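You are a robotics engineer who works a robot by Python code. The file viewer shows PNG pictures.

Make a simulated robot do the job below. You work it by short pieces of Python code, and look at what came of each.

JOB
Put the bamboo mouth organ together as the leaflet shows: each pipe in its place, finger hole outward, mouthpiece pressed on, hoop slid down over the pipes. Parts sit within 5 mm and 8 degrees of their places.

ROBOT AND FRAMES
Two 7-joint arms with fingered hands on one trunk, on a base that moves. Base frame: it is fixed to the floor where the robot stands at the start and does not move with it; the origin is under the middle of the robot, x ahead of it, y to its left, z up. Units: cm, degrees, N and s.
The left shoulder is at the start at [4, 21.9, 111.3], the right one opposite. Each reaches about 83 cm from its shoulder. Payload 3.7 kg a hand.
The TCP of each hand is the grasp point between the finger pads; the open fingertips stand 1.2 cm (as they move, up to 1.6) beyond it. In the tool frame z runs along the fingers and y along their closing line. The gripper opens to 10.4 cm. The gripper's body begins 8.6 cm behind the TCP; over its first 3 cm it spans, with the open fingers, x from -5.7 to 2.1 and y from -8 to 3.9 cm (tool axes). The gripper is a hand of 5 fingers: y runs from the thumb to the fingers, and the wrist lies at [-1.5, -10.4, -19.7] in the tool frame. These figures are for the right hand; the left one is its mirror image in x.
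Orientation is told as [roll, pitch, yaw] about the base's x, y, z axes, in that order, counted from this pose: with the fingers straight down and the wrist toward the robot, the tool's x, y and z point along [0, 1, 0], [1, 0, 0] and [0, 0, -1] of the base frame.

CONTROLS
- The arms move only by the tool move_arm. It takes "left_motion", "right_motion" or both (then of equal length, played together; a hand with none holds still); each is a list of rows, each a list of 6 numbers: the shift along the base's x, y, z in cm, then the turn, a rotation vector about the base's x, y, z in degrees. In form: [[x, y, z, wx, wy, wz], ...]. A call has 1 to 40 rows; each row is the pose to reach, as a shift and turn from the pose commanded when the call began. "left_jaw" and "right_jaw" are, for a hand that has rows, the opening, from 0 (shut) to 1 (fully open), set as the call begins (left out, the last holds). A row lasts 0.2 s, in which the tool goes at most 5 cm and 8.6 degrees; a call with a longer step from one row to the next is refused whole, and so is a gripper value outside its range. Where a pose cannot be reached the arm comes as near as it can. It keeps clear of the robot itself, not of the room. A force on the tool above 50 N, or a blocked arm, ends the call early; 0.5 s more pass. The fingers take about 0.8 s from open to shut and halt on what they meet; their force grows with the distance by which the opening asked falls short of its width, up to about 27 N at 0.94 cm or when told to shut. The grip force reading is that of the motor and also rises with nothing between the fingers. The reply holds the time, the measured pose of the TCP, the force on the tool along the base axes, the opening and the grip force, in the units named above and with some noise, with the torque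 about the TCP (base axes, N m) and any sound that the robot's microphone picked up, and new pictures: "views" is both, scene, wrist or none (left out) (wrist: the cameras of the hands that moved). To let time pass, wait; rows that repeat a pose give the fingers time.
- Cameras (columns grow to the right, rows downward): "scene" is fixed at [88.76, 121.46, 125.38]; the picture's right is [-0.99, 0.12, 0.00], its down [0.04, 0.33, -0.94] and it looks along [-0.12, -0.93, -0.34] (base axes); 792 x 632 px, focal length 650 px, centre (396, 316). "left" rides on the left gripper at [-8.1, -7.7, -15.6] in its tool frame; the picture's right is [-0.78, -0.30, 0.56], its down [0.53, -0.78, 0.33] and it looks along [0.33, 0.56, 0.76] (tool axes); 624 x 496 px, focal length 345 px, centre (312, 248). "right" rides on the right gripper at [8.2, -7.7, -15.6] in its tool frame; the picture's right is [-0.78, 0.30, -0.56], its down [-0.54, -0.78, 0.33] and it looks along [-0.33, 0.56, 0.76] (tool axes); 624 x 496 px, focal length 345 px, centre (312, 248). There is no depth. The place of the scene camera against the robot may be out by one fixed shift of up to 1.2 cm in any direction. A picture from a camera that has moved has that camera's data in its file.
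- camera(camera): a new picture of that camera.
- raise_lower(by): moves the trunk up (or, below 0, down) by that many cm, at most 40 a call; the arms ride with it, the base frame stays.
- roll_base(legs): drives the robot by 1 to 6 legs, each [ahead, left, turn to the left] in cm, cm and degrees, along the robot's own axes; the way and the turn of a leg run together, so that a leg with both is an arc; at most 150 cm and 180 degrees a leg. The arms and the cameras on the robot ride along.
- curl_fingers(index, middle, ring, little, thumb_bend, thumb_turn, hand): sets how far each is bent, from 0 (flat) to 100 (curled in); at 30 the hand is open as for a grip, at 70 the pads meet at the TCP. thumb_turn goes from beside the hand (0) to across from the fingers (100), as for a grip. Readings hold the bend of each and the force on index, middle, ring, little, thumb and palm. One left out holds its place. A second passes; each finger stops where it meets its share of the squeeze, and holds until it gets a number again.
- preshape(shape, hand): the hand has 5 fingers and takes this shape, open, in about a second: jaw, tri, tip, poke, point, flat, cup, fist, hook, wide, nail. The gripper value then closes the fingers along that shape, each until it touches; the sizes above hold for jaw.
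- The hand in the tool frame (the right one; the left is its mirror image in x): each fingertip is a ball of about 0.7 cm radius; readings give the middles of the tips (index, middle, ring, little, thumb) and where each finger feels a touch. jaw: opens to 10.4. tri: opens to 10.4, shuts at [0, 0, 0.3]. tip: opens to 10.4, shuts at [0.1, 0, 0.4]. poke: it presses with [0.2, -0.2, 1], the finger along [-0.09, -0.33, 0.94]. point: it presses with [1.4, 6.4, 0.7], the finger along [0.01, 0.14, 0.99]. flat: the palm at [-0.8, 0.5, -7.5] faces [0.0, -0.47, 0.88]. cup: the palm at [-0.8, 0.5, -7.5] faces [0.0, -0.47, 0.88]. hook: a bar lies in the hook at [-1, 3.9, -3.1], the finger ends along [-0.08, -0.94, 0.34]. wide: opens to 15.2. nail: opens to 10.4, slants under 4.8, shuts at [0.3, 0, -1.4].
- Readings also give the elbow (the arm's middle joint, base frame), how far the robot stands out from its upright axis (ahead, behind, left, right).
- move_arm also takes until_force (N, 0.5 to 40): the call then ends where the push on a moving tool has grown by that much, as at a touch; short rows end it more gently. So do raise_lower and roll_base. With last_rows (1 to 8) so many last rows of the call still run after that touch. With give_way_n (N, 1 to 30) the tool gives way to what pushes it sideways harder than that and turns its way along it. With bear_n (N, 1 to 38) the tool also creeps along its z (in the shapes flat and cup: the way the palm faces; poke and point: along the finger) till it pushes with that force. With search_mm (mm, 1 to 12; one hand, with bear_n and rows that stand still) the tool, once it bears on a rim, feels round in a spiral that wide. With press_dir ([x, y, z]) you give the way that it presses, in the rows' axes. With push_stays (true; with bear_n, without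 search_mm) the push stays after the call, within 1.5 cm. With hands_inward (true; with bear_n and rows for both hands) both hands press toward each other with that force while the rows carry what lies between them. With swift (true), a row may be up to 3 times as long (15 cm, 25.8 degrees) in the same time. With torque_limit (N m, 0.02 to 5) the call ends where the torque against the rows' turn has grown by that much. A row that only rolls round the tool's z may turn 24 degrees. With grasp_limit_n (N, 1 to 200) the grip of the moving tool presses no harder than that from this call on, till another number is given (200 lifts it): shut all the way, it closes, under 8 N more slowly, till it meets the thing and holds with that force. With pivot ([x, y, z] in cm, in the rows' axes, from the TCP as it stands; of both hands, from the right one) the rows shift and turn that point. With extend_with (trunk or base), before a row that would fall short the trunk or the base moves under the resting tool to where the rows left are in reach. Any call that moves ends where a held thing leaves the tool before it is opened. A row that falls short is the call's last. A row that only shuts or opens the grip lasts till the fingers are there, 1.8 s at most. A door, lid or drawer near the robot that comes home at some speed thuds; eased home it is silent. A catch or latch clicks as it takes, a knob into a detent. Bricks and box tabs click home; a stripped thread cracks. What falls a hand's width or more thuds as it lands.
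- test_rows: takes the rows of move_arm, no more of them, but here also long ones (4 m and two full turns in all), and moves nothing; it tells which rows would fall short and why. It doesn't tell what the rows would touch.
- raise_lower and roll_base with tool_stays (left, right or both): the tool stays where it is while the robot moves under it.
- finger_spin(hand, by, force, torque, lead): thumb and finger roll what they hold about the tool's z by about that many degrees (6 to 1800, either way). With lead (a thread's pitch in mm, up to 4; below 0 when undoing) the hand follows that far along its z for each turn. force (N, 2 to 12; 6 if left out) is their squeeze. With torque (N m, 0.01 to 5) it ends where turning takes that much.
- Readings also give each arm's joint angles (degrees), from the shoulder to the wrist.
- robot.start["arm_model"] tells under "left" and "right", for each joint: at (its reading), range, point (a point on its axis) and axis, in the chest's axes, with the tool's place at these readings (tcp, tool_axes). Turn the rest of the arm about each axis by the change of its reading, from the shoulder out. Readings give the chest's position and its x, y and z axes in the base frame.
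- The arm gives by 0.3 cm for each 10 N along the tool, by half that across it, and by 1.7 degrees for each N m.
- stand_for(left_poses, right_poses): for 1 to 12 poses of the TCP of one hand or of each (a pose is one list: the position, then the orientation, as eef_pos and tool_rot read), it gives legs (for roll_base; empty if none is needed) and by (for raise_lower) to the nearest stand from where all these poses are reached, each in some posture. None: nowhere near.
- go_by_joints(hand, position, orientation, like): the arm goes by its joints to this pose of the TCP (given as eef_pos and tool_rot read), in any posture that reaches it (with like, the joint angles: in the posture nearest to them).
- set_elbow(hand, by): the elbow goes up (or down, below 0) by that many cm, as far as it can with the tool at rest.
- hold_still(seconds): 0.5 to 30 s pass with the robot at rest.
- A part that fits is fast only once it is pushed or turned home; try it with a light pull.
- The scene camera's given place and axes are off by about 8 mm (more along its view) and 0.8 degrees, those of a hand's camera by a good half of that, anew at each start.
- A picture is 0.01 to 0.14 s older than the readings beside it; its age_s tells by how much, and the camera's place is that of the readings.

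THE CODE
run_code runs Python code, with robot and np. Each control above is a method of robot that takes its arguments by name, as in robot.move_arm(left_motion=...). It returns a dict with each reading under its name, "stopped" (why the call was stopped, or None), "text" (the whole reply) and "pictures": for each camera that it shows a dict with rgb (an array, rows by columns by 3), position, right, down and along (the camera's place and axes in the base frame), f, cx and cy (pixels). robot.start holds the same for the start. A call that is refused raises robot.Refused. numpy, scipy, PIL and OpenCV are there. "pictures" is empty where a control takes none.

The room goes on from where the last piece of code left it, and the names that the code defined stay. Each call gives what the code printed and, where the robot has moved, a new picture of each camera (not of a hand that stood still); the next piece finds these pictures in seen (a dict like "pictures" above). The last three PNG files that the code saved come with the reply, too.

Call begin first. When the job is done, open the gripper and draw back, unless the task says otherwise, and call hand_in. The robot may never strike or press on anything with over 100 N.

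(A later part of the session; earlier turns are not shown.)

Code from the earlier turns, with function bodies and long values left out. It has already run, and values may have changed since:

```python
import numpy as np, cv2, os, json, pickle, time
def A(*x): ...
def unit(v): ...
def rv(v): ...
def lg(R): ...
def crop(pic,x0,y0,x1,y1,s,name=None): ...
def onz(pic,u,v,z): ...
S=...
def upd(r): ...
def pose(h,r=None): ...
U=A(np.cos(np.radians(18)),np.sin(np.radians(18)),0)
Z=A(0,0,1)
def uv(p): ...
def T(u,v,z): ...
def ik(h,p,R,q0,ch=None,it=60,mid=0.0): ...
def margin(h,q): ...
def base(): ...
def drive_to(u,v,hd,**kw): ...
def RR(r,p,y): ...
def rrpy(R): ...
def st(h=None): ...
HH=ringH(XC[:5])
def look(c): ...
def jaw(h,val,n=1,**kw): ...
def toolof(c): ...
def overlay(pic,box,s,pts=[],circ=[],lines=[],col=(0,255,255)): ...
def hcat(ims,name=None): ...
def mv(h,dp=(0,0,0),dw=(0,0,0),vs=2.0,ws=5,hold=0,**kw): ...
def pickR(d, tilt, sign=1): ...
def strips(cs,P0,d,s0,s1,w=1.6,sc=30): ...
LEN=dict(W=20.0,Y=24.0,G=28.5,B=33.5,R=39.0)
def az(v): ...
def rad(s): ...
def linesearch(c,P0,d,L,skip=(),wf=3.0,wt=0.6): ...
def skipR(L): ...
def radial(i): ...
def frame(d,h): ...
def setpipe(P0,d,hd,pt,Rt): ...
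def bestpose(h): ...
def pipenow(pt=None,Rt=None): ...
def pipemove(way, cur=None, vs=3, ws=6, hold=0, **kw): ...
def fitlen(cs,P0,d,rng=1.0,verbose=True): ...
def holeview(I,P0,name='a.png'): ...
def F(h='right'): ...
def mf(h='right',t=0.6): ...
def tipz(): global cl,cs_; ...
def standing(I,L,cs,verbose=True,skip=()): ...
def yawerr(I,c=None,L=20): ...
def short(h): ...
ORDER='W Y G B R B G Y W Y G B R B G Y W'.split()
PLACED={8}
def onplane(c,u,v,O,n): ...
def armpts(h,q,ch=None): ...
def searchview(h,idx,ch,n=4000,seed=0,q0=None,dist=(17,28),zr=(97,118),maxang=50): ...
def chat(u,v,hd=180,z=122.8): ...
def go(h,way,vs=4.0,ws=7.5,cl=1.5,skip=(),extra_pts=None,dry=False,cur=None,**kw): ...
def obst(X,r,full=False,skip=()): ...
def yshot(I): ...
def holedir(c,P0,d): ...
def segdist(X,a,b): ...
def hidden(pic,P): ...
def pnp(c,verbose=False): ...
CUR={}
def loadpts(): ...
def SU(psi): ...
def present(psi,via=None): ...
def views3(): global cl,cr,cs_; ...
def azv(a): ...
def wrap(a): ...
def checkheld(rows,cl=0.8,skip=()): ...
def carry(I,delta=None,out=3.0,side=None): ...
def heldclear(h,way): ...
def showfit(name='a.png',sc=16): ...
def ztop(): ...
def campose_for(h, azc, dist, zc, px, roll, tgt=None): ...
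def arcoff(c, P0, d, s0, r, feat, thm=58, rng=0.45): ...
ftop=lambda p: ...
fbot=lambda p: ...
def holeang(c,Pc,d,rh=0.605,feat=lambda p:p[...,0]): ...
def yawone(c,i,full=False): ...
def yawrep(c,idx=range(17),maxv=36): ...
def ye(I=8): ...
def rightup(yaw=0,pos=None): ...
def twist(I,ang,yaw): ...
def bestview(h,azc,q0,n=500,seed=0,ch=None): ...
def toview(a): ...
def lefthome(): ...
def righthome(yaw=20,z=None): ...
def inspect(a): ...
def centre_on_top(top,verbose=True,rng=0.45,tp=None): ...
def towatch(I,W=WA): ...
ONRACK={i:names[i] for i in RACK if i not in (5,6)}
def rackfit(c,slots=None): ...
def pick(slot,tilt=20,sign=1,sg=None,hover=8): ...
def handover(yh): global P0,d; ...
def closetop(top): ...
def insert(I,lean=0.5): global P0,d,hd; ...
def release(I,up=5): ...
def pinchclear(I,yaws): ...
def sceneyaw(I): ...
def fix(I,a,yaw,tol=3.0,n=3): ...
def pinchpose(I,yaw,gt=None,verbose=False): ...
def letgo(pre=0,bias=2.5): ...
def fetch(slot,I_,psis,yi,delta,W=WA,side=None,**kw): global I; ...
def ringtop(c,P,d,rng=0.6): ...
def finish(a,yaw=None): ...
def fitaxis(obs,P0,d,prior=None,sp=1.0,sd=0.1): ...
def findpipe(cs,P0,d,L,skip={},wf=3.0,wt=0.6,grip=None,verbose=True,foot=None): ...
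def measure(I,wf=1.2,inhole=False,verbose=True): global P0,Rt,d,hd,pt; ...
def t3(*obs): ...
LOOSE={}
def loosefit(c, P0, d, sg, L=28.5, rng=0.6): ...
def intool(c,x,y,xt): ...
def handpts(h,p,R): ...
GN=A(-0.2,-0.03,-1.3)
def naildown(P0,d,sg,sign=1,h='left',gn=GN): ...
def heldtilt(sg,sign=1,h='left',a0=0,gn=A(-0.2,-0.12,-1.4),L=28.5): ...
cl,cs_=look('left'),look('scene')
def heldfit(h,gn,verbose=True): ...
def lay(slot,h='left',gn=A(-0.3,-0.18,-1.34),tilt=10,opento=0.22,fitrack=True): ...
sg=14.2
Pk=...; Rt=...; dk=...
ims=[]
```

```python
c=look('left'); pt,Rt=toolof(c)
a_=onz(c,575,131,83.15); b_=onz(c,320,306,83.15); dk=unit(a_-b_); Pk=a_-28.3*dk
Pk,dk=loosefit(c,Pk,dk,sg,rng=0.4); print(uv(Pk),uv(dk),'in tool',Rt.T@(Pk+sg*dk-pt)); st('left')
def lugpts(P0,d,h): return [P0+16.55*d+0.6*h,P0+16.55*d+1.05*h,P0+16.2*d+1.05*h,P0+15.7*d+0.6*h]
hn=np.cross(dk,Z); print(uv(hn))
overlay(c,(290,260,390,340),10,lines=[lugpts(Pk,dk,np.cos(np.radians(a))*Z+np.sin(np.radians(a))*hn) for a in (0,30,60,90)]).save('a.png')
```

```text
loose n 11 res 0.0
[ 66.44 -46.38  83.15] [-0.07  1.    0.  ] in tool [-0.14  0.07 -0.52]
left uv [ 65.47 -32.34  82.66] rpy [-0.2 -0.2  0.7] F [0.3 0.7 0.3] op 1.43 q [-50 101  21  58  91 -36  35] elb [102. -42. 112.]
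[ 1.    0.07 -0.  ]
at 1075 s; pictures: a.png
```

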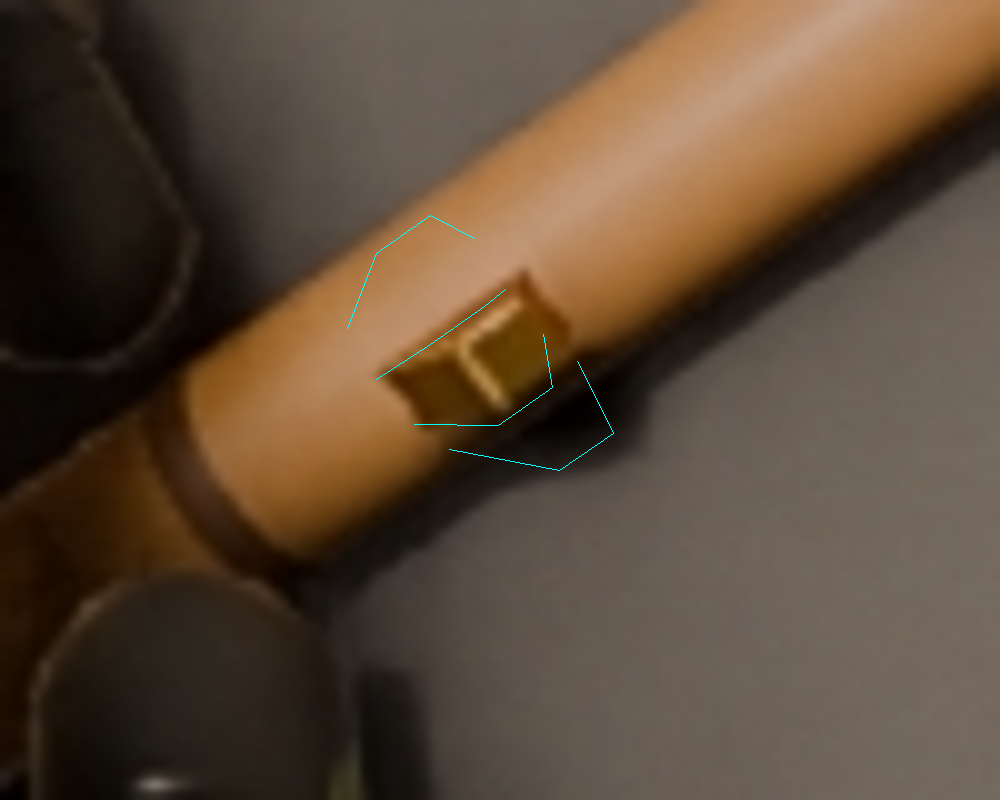

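```python
Rp=pickR(dk,0,-1); e=Rt.T@(Pk+sg*dk-pt)
mv('left',Rt@A(e[0]+0.2,e[1]+0.02,0),dw=A(0,0,lg(Rp@Rt.T)[2]),ws=1.5,hold=1)
r=mv('left',-Z*1.1,vs=0.12,until_force=2,hold=1)
c=look('left'); pt,Rt=toolof(c); Pk,dk=loosefit(c,Pk,dk,sg,rng=0.4); print(uv(Pk),uv(dk),'in tool',Rt.T@(Pk+sg*dk-pt),short('left'),S['last'].get('left_touch')); st('left')
crop(c,200,180,500,400,4).save('a.png')
```

```text
STOPPED stopped in row 8 (left hand): the force on the tool changed by as much as was asked; the commanded pose now lies on the row's line, as far along as the tool got
loose n 11 res 0.0
[ 66.27 -46.39  83.15] [-0.07  1.    0.  ] in tool [-0.3   0.06 -1.27] op 1.36 gf 0.0 ff [0.3, 0.1] [[-0.33, 1.37, -1.41], [-0.19, -1.48, -1.51]] [[0.1, 3.21, -1.78], None, None, None, None]
left uv [ 65.27 -32.46  81.81] rpy [-0.2 -0.1  4. ] F [-0.5 -0.4  1.1] op 1.36 q [-52 103  21  58  90 -36  41] elb [102. -41. 112.]
at 1078 s; pictures: scene, left, a.png
```

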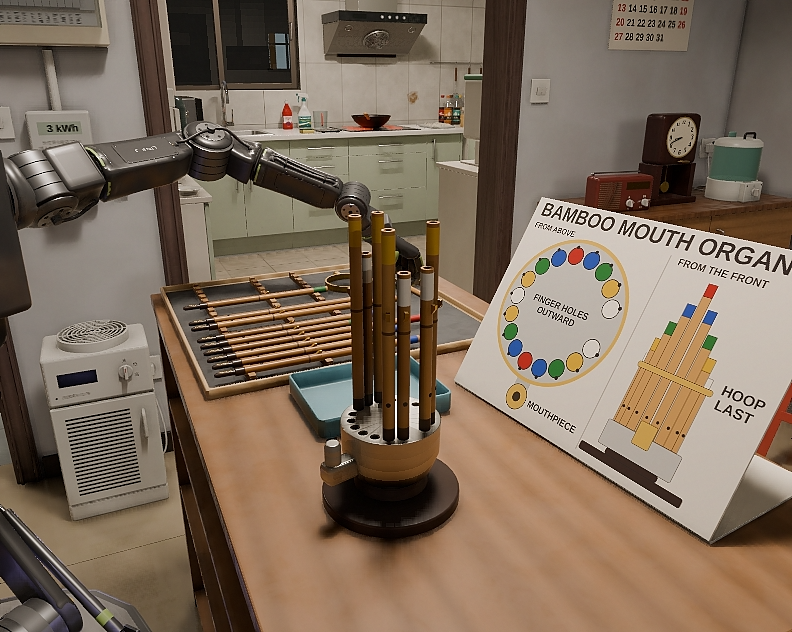

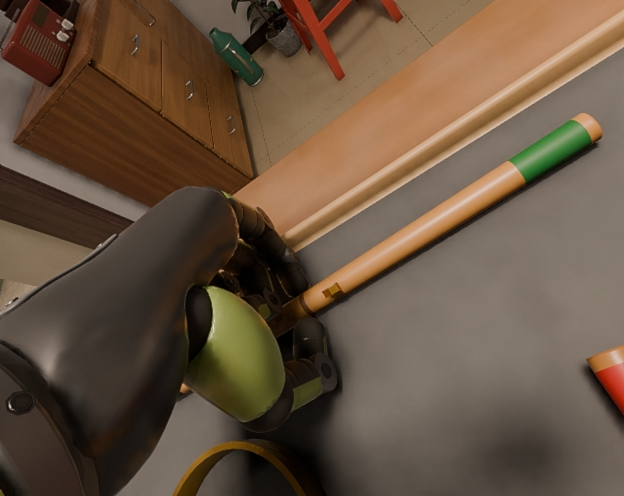

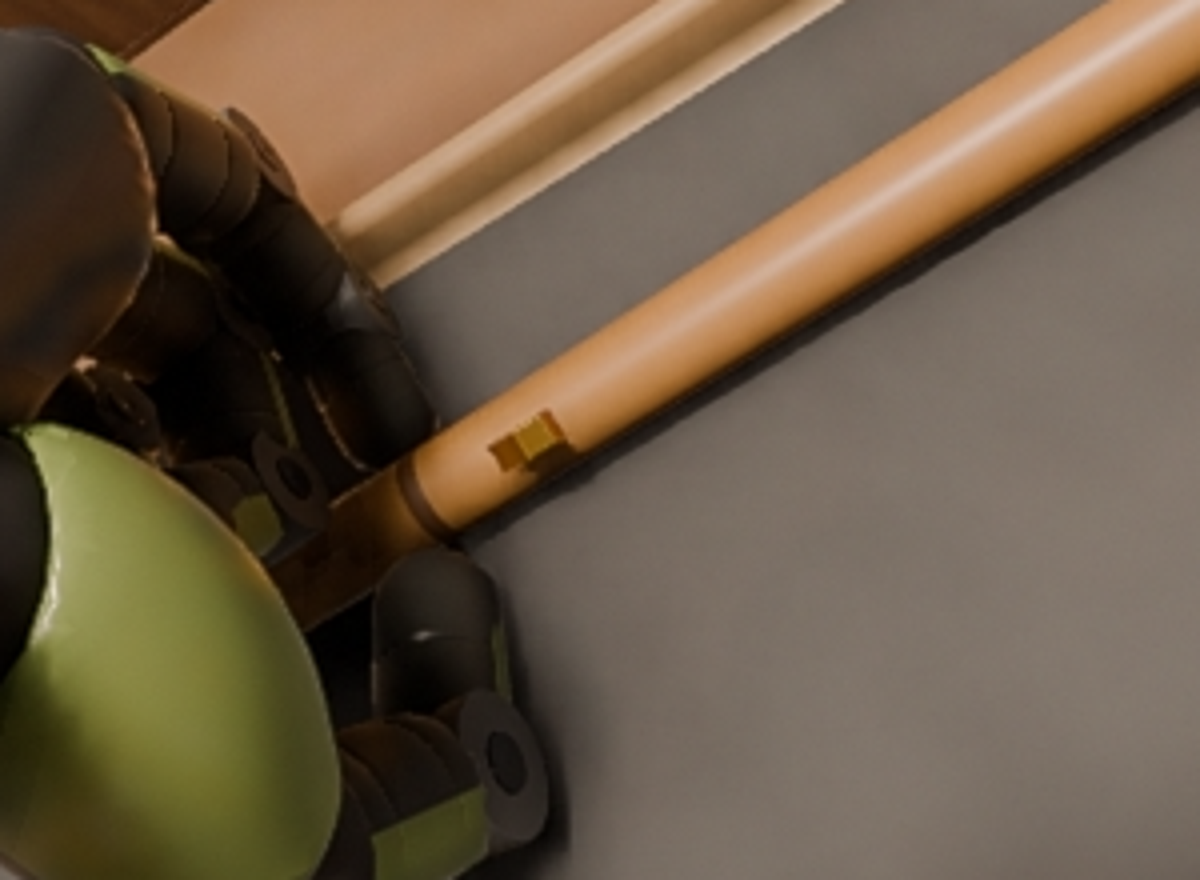

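```python
r=upd(robot.move_arm(left_motion=[[0]*6]*4,left_jaw=0,grasp_limit_n=5.5,bear_n=3)); print(r['stopped'],short('left'),r.get('left_touch'))
heldtilt(sg,-1)
r=mv('left',Z*1.3+U*0.3,vs=0.65,hold=2); print(short('left'),r.get('left_touch')); heldtilt(sg,-1); mf('left',2); heldtilt(sg,-1)
assert not r['stopped']
r=mv('left',Z*2.5,vs=0.6,hold=1); heldtilt(sg,-1); print(short('left')); st('left')
CUR.clear(); CUR.update(col='G',L=28.5,sg=sg,sign=-1)
```

```text
None op 0.96 gf 6.0 ff [7.2, 5.2] [[-0.35, 1.09, -1.36], [-0.23, -1.28, -1.49]] [[-0.54, 0.95, -1.19], None, None, None, [-0.21, -0.77, -1.35]]
tilt (top down +) 2.3 / 1.5, z off -0.12 n 11
op 0.90 gf 5.5 ff [3.8, 3.8] [[-0.35, 1.09, -1.36], [-0.23, -1.28, -1.49]] [[-0.35, 0.57, -1.4], None, None, None, [-0.18, -0.62, -1.46]]
tilt (top down +) 5.7 / 5.1, z off -0.10 n 11
tilt (top down +) 3.6 / 2.8, z off -0.13 n 11
tilt (top down +) 3.8 / 3.0, z off -0.12 n 11
op 0.90 gf 5.2 ff [4.2, 4.2] [[-0.35, 1.09, -1.36], [-0.29, -1.23, -1.49]]
left uv [ 65.69 -32.56  85.54] rpy [-0.2  0.   4. ] F [ 0.3  0.1 -0.4] op 0.9 q [-41 100  20  60  84 -44  40] elb [103. -43. 112.]
at 1085 s; pictures: scene, left
```

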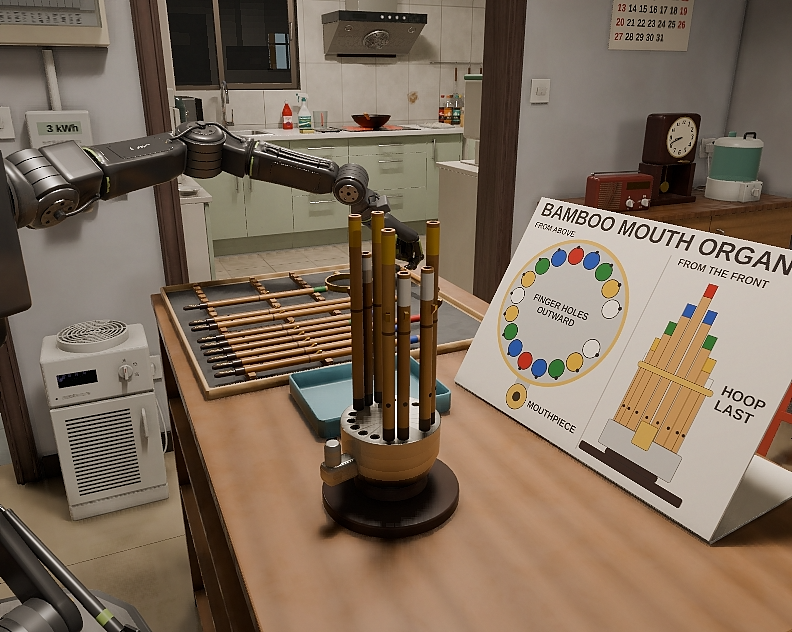

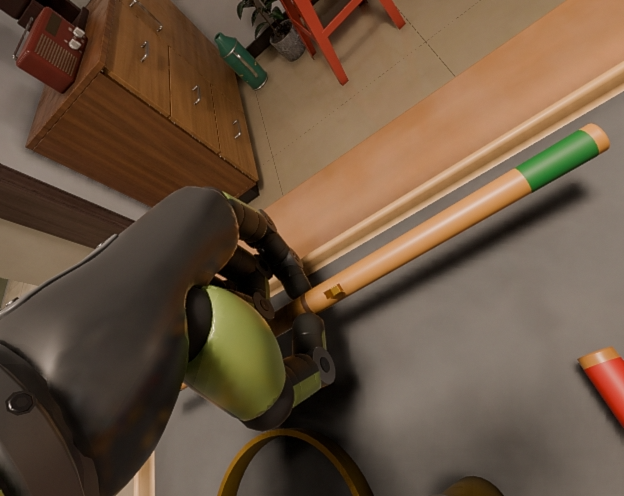

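```python
mv('left',Z*6,vs=0.8,hold=1); print(short('left')); st('left')
print(np.round(robot.start['arm_model']['left']['axis'][0],2))
def simpath(h,steps,q,mid=0.0,n=10,pr=True):
    # steps: list of (stand(u,v,hd,z), p, R)
    worst=99
    for (s0,p0,Ra),(s1,p1,Rb) in zip(steps[:-1],steps[1:]):
        for f in np.linspace(0,1,n+1)[1:]:
            s_=A(s0)+(A(s1)-A(s0))*f; q,e,an=ik(h,p0+(p1-p0)*f,rv(lg(Rb@Ra.T)*f)@Ra,q,ch=chat(*s_),mid=mid); worst=min(worst,margin(h,q)-100*e)
        if pr: print(np.round(s1),uv(p1).round(),rrpy(Rb).round(),np.round(q),'e %.2f an %.1f worst %.0f'%(e,an,worst)); worst=99
    return q
p,R=pose('left'); q=A(S['last']['left_joint angles']); pw=T(78,-33,91.5); R4=RR(0,0,4)
s0=(149.8,-15.8,130,108.5)
for mid in (0.0,0.02):
    simpath('left',[(s0,p,R),(s0,pw,R4),((149.8,-15.8,155,108.5),pw,R4),((149.8,-15.8,180,108.5),pw,R4),((149.8,-15.8,180,122.8),pw,R4),((149.8,-15.8,180,122.8),T(90,-36,91.5),RR(0,0,30)),((146,9,180,122.8),T(90,-36,91.5),RR(0,0,30)),((146,9,180,122.8),T(96,-41.8,91.5),RR(0,0,90)),((146,9,180,122.8),T(96,-41.8,83),pickR(-U,20,-1))],q,mid); print()
```

```text
op 0.90 gf 5.4 ff [4.1, 4.2] [[-0.35, 1.09, -1.36], [-0.29, -1.23, -1.49]]
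left uv [ 65.65 -32.58  91.48] rpy [-0.2 -0.1  4. ] F [0.2 0.7 0. ] op 0.9 q [-30  99  21  60  81 -54  36] elb [104. -43. 113.]
[ 0. -1. -0.]
[150. -16. 130. 108.] [ 78. -33.  92.] [0. 0. 4.] [-18.  65.  51.  99.  44. -92.  34.] e 0.00 an 0.0 worst 23
[150. -16. 155. 108.] [ 78. -33.  92.] [0. 0. 4.] [-47. 130.  25.  82.  88. -42.  60.] e 0.00 an 0.0 worst 17
[150. -16. 180. 108.] [ 78. -33.  92.] [0. 0. 4.] [-59. 145.  44.  85.  79. -30.  66.] e 8.06 an 13.7 worst -803
[150. -16. 180. 123.] [ 78. -33.  92.] [0. 0. 4.] [-59. 145.  30.  93.  53. -19.  95.] e 14.88 an 13.5 worst -1486
[150. -16. 180. 123.] [ 90. -36.  92.] [ 0.  0. 30.] [-59. 145.  30. 104.  57. -38. 115.] e 7.72 an 12.3 worst -1402
[146.   9. 180. 123.] [ 90. -36.  92.] [ 0.  0. 30.] [-62. 138.  13.  84.  65. -24.  96.] e 0.00 an 0.0 worst -663
[146.   9. 180. 123.] [ 96. -42.  92.] [ 0.  0. 90.] [-64. 143.  12.  80.  91. -55. 127.] e 0.20 an 0.5 worst -18
[146.   9. 180. 123.] [ 96. -42.  83.] [ 0. 20. 90.] [-64. 132.   8.  83.  98. -34. 117.] e 4.43 an 7.7 worst -441

[150. -16. 130. 108.] [ 78. -33.  92.] [0. 0. 4.] [-20.  65.  51.  99.  45. -91.  35.] e 0.00 an 0.0 worst 24
[150. -16. 155. 108.] [ 78. -33.  92.] [0. 0. 4.] [-48. 129.  26.  82.  87. -43.  60.] e 0.00 an 0.0 worst 18
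[150. -16. 180. 108.] [ 78. -33.  92.] [0. 0. 4.] [-61. 143.  47.  85.  77. -31.  65.] e 8.13 an 14.2 worst -809
[150. -16. 180. 123.] [ 78. -33.  92.] [0. 0. 4.] [-61. 143.  32.  93.  52. -19.  93.] e 14.71 an 14.0 worst -1467
[150. -16. 180. 123.] [ 90. -36.  92.] [ 0.  0. 30.] [-61. 143.  32. 103.  56. -39. 114.] e 7.55 an 12.6 worst -1383
[146.   9. 180. 123.] [ 90. -36.  92.] [ 0.  0. 30.] [-64. 134.  19.  84.  64. -28.  92.] e 0.00 an 0.0 worst -643
[146.   9. 180. 123.] [ 96. -42.  92.] [ 0.  0. 90.] [-64. 143.  12.  80.  91. -55. 127.] e 0.20 an 0.5 worst -18
[146.   9. 180. 123.] [ 96. -42.  83.] [ 0. 20. 90.] [-64. 135.   5.  84.  97. -31. 122.] e 4.23 an 8.5 worst -421
at 1087 s; pictures: scene, left
```

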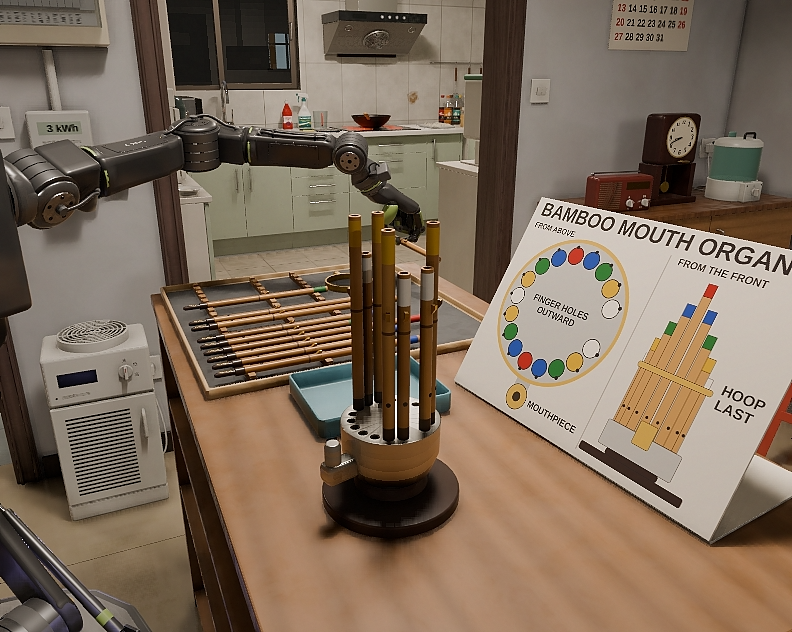

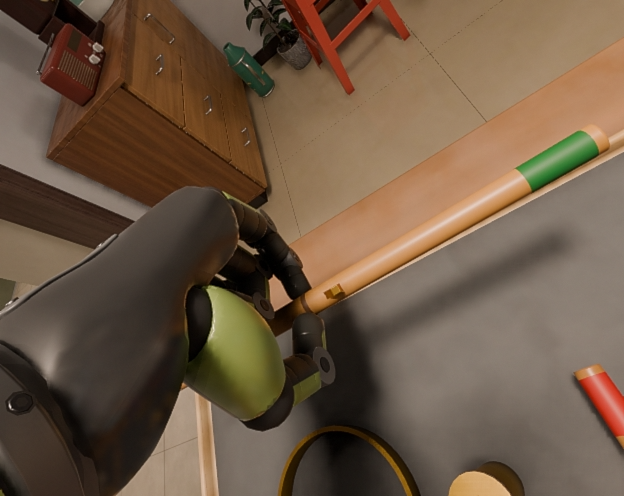

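```python
sU=(149.8,-15.8,130,122.8)
for pw in (T(78,-33,91.5),T(78,-25,91.5)):
    simpath('left',[(s0,p,R),(s0,pw,R4),(sU,pw,R4),((149.8,-15.8,155,122.8),pw,R4),((149.8,-15.8,155,122.8),T(88,-33,91.5),R4),((149.8,-15.8,180,122.8),T(88,-33,91.5),R4),((149.8,-15.8,180,122.8),T(90,-36,91.5),RR(0,0,30)),((146,9,180,122.8),T(90,-36,91.5),RR(0,0,30)),((146,9,180,122.8),T(96,-41.8,91.5),RR(0,0,90)),((146,9,180,122.8),T(96,-41.8,83),pickR(-U,20,-1))],q,0.0); print()
```

```text
[150. -16. 130. 108.] [ 78. -33.  92.] [0. 0. 4.] [-18.  65.  51.  99.  44. -92.  34.] e 0.00 an 0.0 worst 23
[150. -16. 130. 123.] [ 78. -33.  92.] [0. 0. 4.] [-21.  53.  39.  95.  34. -73.  36.] e 0.00 an 0.0 worst 25
[150. -16. 155. 123.] [ 78. -33.  92.] [0. 0. 4.] [ 35.  42. -16.  78.  26. -74.  33.] e 0.00 an 0.0 worst 40
[150. -16. 155. 123.] [ 88. -33.  92.] [0. 0. 4.] [ 16.  49.  -9. 105.  27. -82.  45.] e 0.00 an 0.0 worst 33
[150. -16. 180. 123.] [ 88. -33.  92.] [0. 0. 4.] [ 45.  19. -35.  81.  19. -79.  33.] e 0.00 an 0.0 worst 32
[150. -16. 180. 123.] [ 90. -36.  92.] [ 0.  0. 30.] [ 43.  17. -33.  85.   5. -93.  55.] e 0.00 an 0.0 worst 22
[146.   9. 180. 123.] [ 90. -36.  92.] [ 0.  0. 30.] [ 32.  44. -15.  84.  26. -77.  37.] e 0.00 an 0.0 worst 23
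[146.   9. 180. 123.] [ 96. -42.  92.] [ 0.  0. 90.] [  35.   37.  -12.   79.    0. -107.   80.] e 0.00 an 0.0 worst 8
[146.   9. 180. 123.] [ 96. -42.  83.] [ 0. 20. 90.] [ 34.  35.  -3.  61.  13. -94.  74.] e 0.00 an 0.0 worst 9

[150. -16. 130. 108.] [ 78. -25.  92.] [0. 0. 4.] [-15.  76.  33. 100.  49. -87.  52.] e 0.00 an 0.0 worst 28
[150. -16. 130. 123.] [ 78. -25.  92.] [0. 0. 4.] [-17.  68.  17.  96.  38. -70.  59.] e 0.00 an 0.0 worst 29
[150. -16. 155. 123.] [ 78. -25.  92.] [0. 0. 4.] [ 44.  38. -30.  76.  24. -76.  43.] e 0.00 an 0.0 worst 38
[150. -16. 155. 123.] [ 88. -33.  92.] [0. 0. 4.] [ 20.  57. -19. 105.  31. -78.  53.] e 0.00 an 0.0 worst 36
[150. -16. 180. 123.] [ 88. -33.  92.] [0. 0. 4.] [ 48.  23. -41.  81.  23. -77.  38.] e 0.00 an 0.0 worst 35
[150. -16. 180. 123.] [ 90. -36.  92.] [ 0.  0. 30.] [ 46.  21. -40.  85.  10. -92.  60.] e 0.00 an 0.0 worst 23
[146.   9. 180. 123.] [ 90. -36.  92.] [ 0.  0. 30.] [ 34.  49. -24.  84.  30. -74.  42.] e 0.00 an 0.0 worst 24
[146.   9. 180. 123.] [ 96. -42.  92.] [ 0.  0. 90.] [  37.   42.  -20.   79.    9. -106.   86.] e 0.00 an 0.0 worst 9
[146.   9. 180. 123.] [ 96. -42.  83.] [ 0. 20. 90.] [ 35.  39. -12.  61.  22. -93.  79.] e 0.00 an 0.0 worst 10
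at 1087 s; pictures: none, as the robot has not moved
```

```python
def holdok(h='left',fmin=2.5):
    f=S['last'][h+'_finger forces']; assert min(f[0],f[4])>fmin, 'hold lost '+short(h)
lp=np.array([GN-A(s-sg,0,0) for s in np.linspace(0,28.5,14)])
go('left',[(T(78,-28,92),R4)],vs=1.2,ws=3,extra_pts=lp); st('left'); holdok()
if S['last']['left_joint angles'][1]>88:
    upd(robot.set_elbow(hand='left',by=-8)); st('left')
r=upd(robot.raise_lower(by=14,tool_stays='left')); print(r['stopped']); st('left'); base(); holdok(); heldtilt(sg,-1)
```

```text
left uv [ 78.04 -28.05  92.07] rpy [-0.1 -0.2  3.9] F [ 0.2 -0.8 -0.1] op 0.9 q [-16  71  41 101  46 -90  45] elb [108. -47.  99.]
None
left uv [ 77.83 -27.91  91.91] rpy [-0.3  0.1  3.9] F [1.1 0.5 0.1] op 0.89 q [-19  61  28  97  36 -73  49] elb [111. -47. 109.]
base uv [149.71 -15.69] head-18 129.8 chest [149.76 -15.85 122.82] 129.9 out [41.0, 29.4, 68.4, 59.9] trunk [-46.6, 0.6]
tilt (top down +) 2.1 / 1.6, z off -0.08 n 11
at 1093 s; pictures: scene, right, left
```

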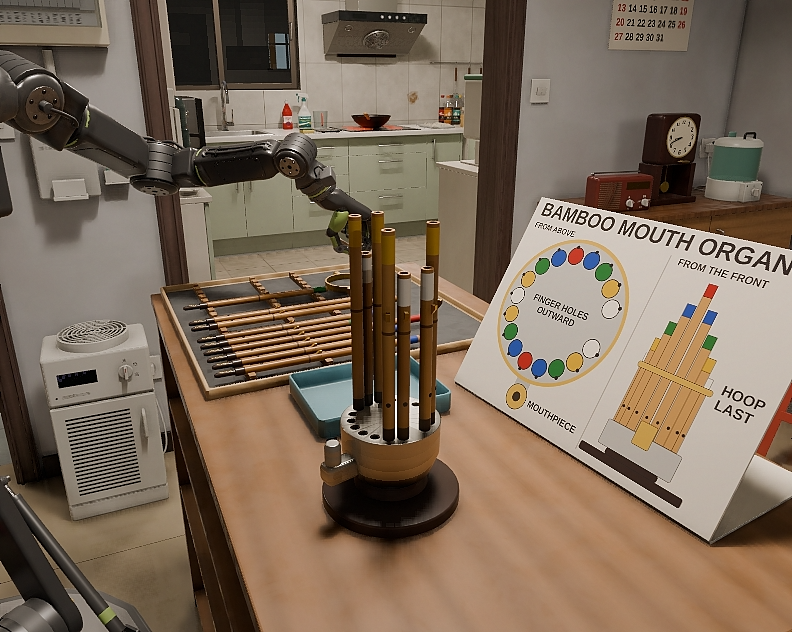

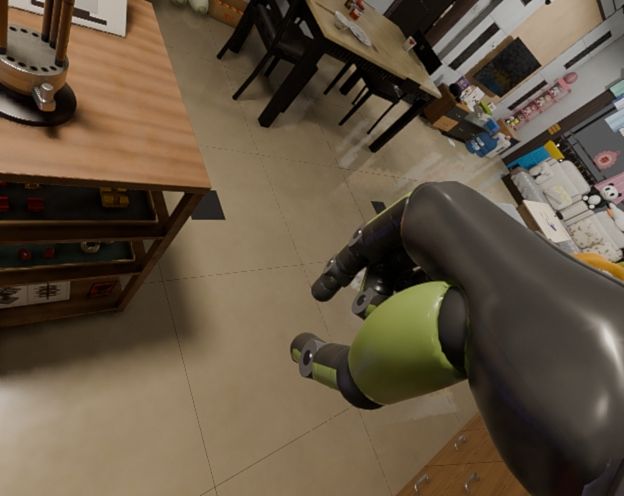

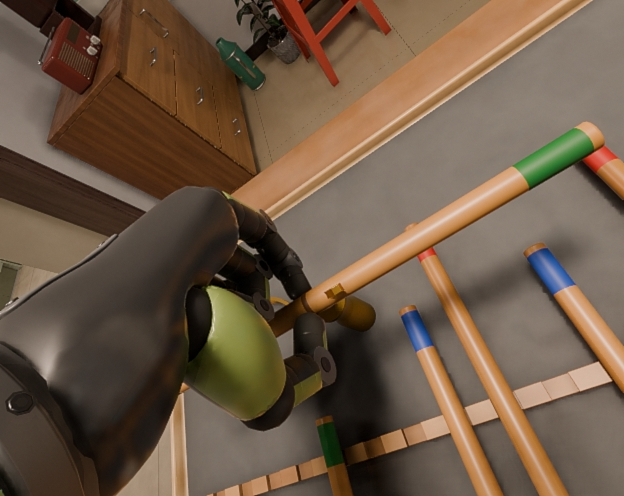

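```python
r=drive_to(149.71,-15.69,155,tool_stays='left'); st(); holdok()
assert S['last']['left_joint angles'][1]<85 and not r['stopped']
go('left',[(T(90,-33,92),R4)],vs=1.2,ws=3,extra_pts=lp); holdok()
u_,v_,_=uv(A(*S['last']['robot x, y, heading'][:2],0))
r=drive_to(u_,v_,180,tool_stays='left'); st(); holdok(); heldtilt(sg,-1)
```

```text
base uv [149.67 -15.95] head-18 155.2 chest [149.59 -15.76 122.91] 155.26 out [65.5, 29.3, 48.4, 60.0] trunk [-46.6, 0.5]
left uv [ 78.01 -28.05  92.03] rpy [ 0.2 -0.2  4.3] F [0.5 0.4 0.1] op 0.89 q [ 41  39 -23  78  23 -77  39] elb [113. -44. 105.]
right uv [132.45  35.4  126.18] rpy [ -0.1 -10.  -15.1] F [0.3 0.6 0.8] op 2.17 q [130  91 -83 116  96 -87  18] elb [168.  35. 124.]
base uv [150.12 -16.05] head-18 -180.0 chest [149.69 -15.77 122.88] -179.93 out [65.6, 29.2, 40.2, 60.1] trunk [-46.7, 0.5]
left uv [ 89.95 -32.95  92.02] rpy [0.1 0.  4.1] F [ 0.   0.4 -0.5] op 0.89 q [ 44  22 -36  88  20 -82  36] elb [124. -49. 102.]
right uv [112.65  23.35 126.13] rpy [-0.1 -9.9  9.8] F [ 1.1  0.  -0.8] op 2.17 q [130  91 -83 116  96 -87  18] elb [145.  38. 124.]
tilt (top down +) 2.4 / 2.2, z off -0.04 n 11
at 1104 s; pictures: scene, right, left
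```

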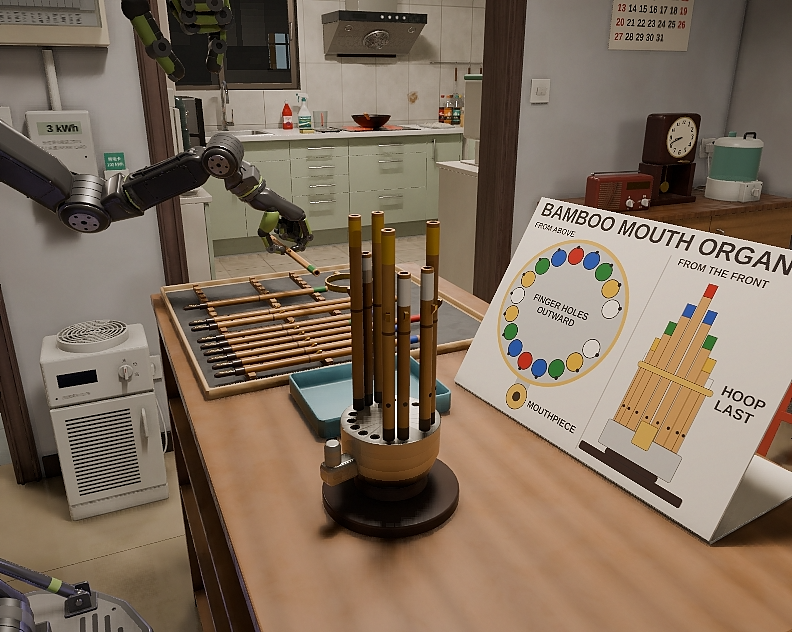

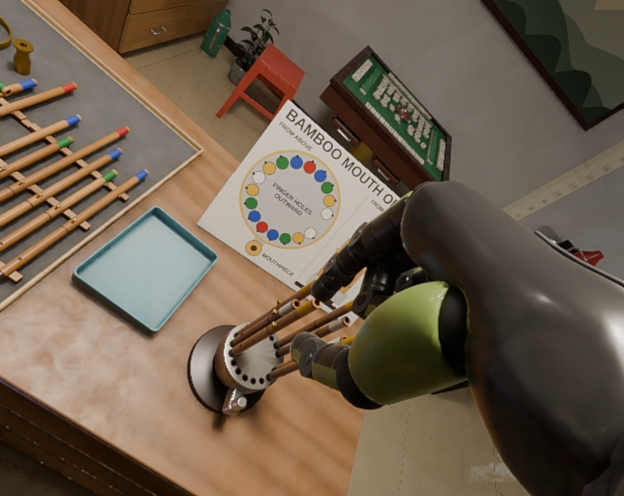

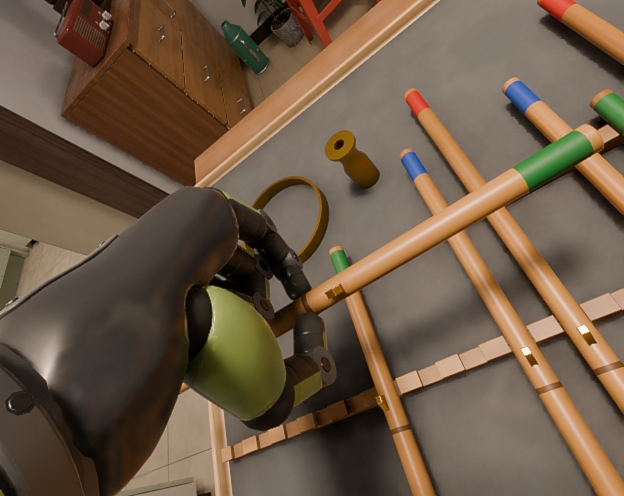

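```python
r=drive_to(148,9,180,tool_stays='left'); holdok()
r=drive_to(146,9,180,tool_stays='left'); st(); holdok()
go('left',[(T(93,-38,92),RR(0,0,45)),(T(96.3,-41.8,90),pickR(-U,10,-1)),(T(96.3,-41.8,87.5),pickR(-U,20,-1))],vs=1.2,ws=3,extra_pts=None); holdok(); st('left')
P0,d,pt,Rt,c=heldfit('left',A(-0.3,-0.08,-1.42)); print((Rt.T@d).round(3),(Rt.T@(P0+sg*d-pt)).round(2))
hcat(strips([c,look('scene')],P0,d,-2,30,2.0,20),'a.png')
```

```text
base uv [147.84   9.1 ] head-18 -179.7 chest [147.66   9.14 122.83] -180.04 out [63.4, 29.3, 51.7, 59.9] trunk [-46.7, 0.5]
base uv [146.12   9.15] head-18 -179.8 chest [145.7    9.26 122.8 ] -180.03 out [61.6, 29.2, 52.6, 59.9] trunk [-46.7, 0.5]
left uv [ 89.89 -32.85  92.05] rpy [0.  0.  4.1] F [0.1 0.  0.6] op 0.9 q [ 32  49 -18  85  45 -68  13] elb [129. -36. 106.]
right uv [108.56  48.55 126.17] rpy [-0.1 -9.9  9.8] F [ 0.5 -1.3 -0.1] op 2.17 q [130  91 -83 116  96 -87  18] elb [141.  63. 124.]
left uv [ 96.18 -41.89  87.46] rpy [ 0.1 20.1 89.8] F [-0.1  0.   0. ] op 0.92 q [  35   39   -5   68   19 -101   76] elb [126. -32. 104.]
fit left 9/9 right 0/0 scene 15/16 tip [110.14 -43.07  89.22] tilt [-57.2   3.3]
[-1.   -0.04  0.05] [-0.28 -0.08 -1.29]
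at 1119 s; pictures: scene, right, left, a.png
```

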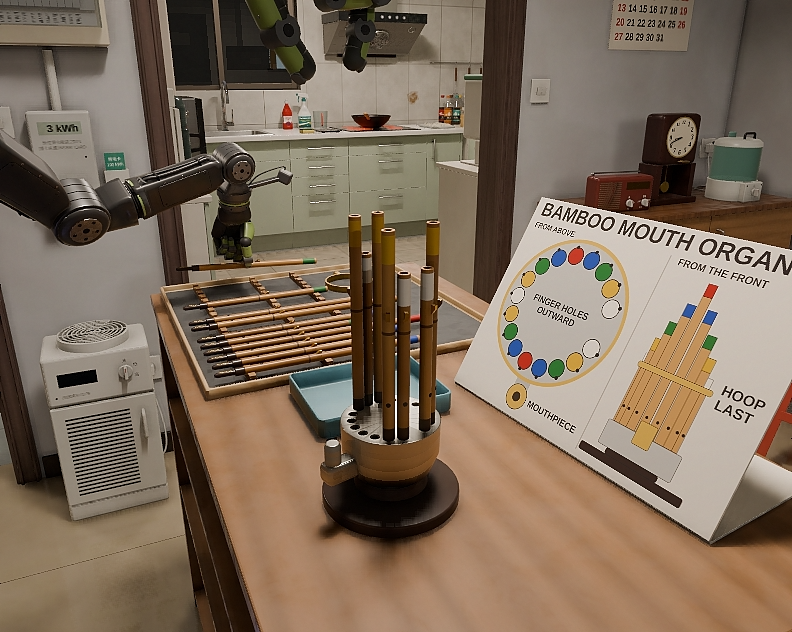

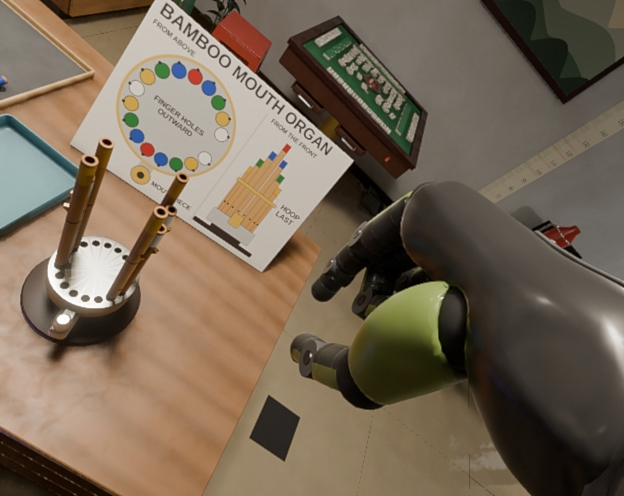

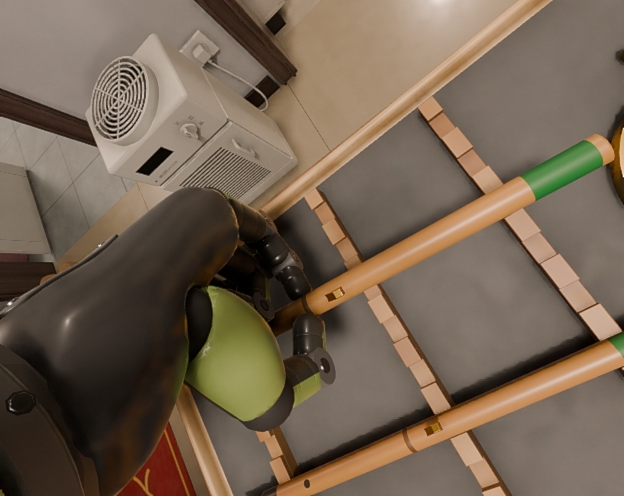

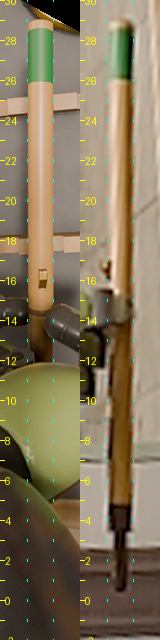

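```python
P0,d=lay(2,gn=A(-0.28,-0.08,-1.3),tilt=18)
crop(look('left'),150,100,624,496,2.5).save('a.png'); crop(look('scene'),170,250,370,370,6).save('b.png')
```

```text
fit left 9/9 right 0/0 scene 15/16 tip [110.14 -43.07  89.22] tilt [-57.2   3.3]
 pipe-slot: tip [-0.36 -1.39  5.02] top [-0.3   0.58  4.03]
fit left 9/9 right 0/0 scene 5/9 tip [110.73 -41.43  85.77] tilt [-57.2  -1.2]
 rack dv -0.04 dz 0.14 n 1
 pipe-slot: tip [0.23 0.25 1.57] top [ 0.26 -0.01  2.84]
fit left 9/9 right 0/0 scene 7/14 tip [110.34 -41.77  85.77] tilt [-57.3  -0.7]
 rack dv -0.04 dz 0.14 n 1
 pipe-slot: tip [-0.16 -0.09  1.57] top [-0.16 -0.1   1.27]
STOPPED stopped in row 9 (left hand): the force on the tool changed by as much as was asked; the commanded pose now lies on the row's line, as far along as the tool got
fit left 9/9 right 0/0 scene 10/14 tip [110.5  -41.5   84.24] tilt [-57.3  -1.1]
 laid: tip [-0.    0.18  0.04] top [-0.   -0.    0.08] op 0.90 gf 5.8 ff [4.5, 4.6] [[-0.39, 1.12, -1.42], [-0.25, -1.14, -1.62]]
at 1126 s; pictures: scene, left, a.png, b.png
```

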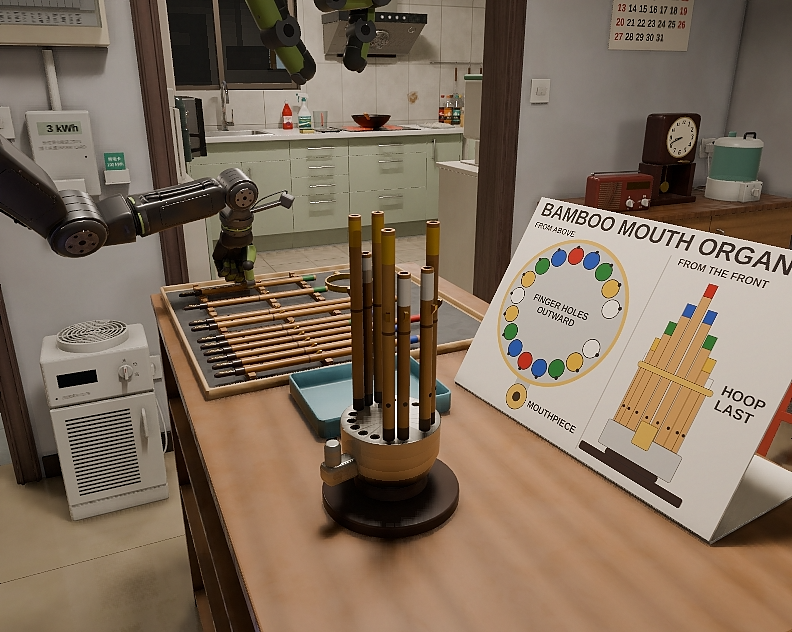

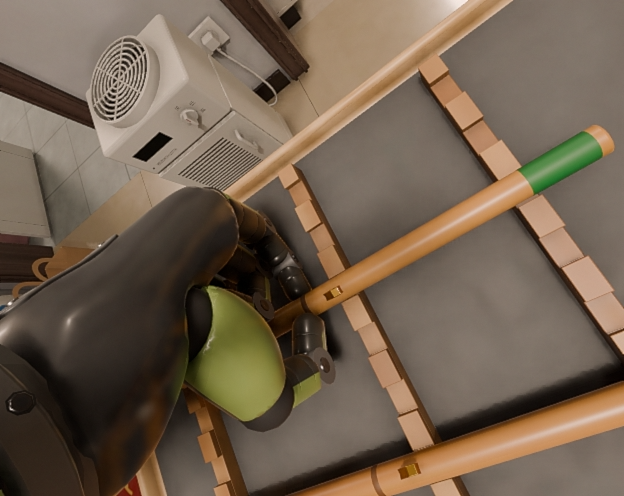

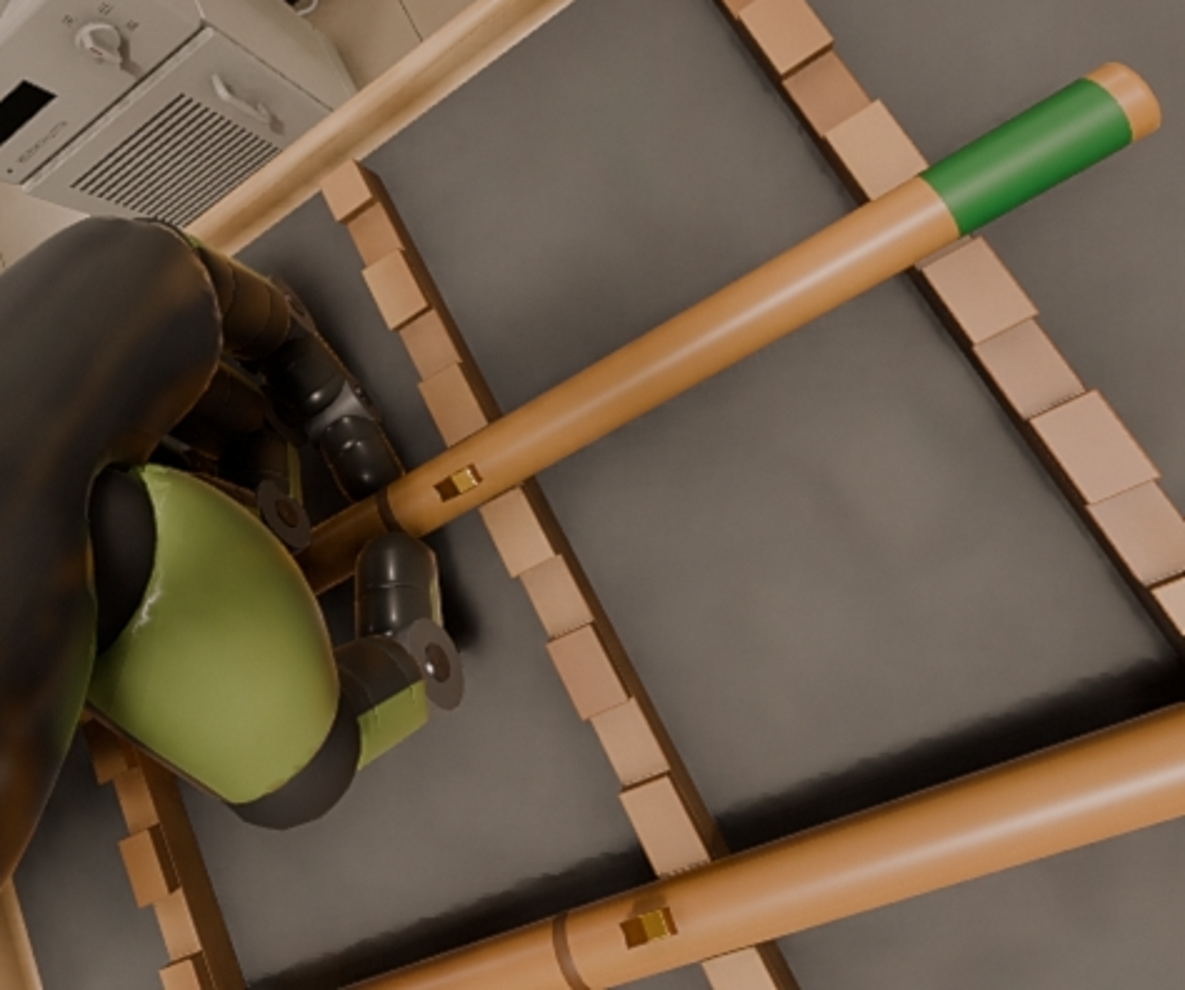

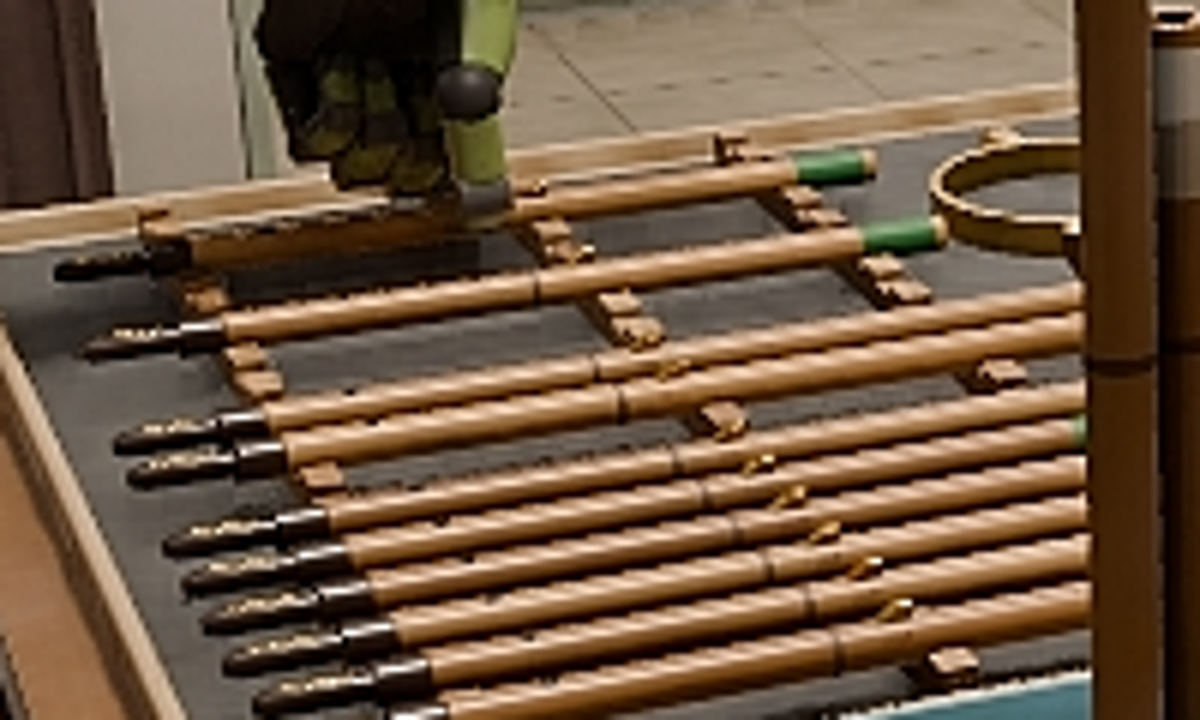

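```python
jaw('left',0.2,n=2); p,R=pose('left'); mv('left',-R[:,2]*3+Z*7,vs=1); ONRACK[2]='G'; CUR.clear(); LOOSE.clear()
upd(robot.preshape(shape='tri',hand='left')); jaw('left',0.2,grasp_limit_n=10)
go('left',[(T(95,-36,97),RR(0,0,30)),(T(96,-33,97),RR(0,0,-40)),(T(98,-33,97),RR(20,0,-90))],vs=3,ws=7); st('left')
cs_=look('scene')
overlay(cs_,(290,190,490,550),3,lines=[[HH[i],HH[i]+Z*(LEN[ORDER[i]]-3)] for i in PLACED],pts=list(HH)).save('a.png')
for I_,ys in ((2,[20,35,50,65]),(6,[0,20,40]),(10,[-10,10,30]),(14,[-30,-10,10])): print(I_,pinchclear(I_,ys))
```

```text
Traceback (most recent call last):
  File "code137", line 4, in <module>
    go('left',[(T(95,-36,97),RR(0,0,30)),(T(96,-33,97),RR(0,0,-40)),(T(98,-33,97),RR(20,0,-90))],vs=3,ws=7); st('left')
    ~~^^^^^^^^^^^^^^^^^^^^^^^^^^^^^^^^^^^^^^^^^^^^^^^^^^^^^^^^^^^^^^^^^^^^^^^^^^^^^^^^^^^^^^^^^^^^^^^^^^^^^
  File "code56", line 19, in go
    if not t.startswith('every'): raise RuntimeError(t[:500])
                                  ^^^^^^^^^^^^^^^^^^^^^^^^^^^
RuntimeError: left hand would fall short: row 14 (row 14: joint 3, 7 at its end (1 is at the shoulder); short by 0.2 cm and 82.0 degrees; another posture of the arm reaches the last pose; with extend_with the robot looks for a place from which the rows are in reach)
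left fingertips at the last pose, as now bent (base frame): [[103.6, 0.7, 96.4], [102.0, 0.1, 97.0], [103.1, -1.9, 103.0], [102.4, -2.2, 104.0], [103.8, -2.7, 96.8]]
at 1132 s; pictures: scene, left
```

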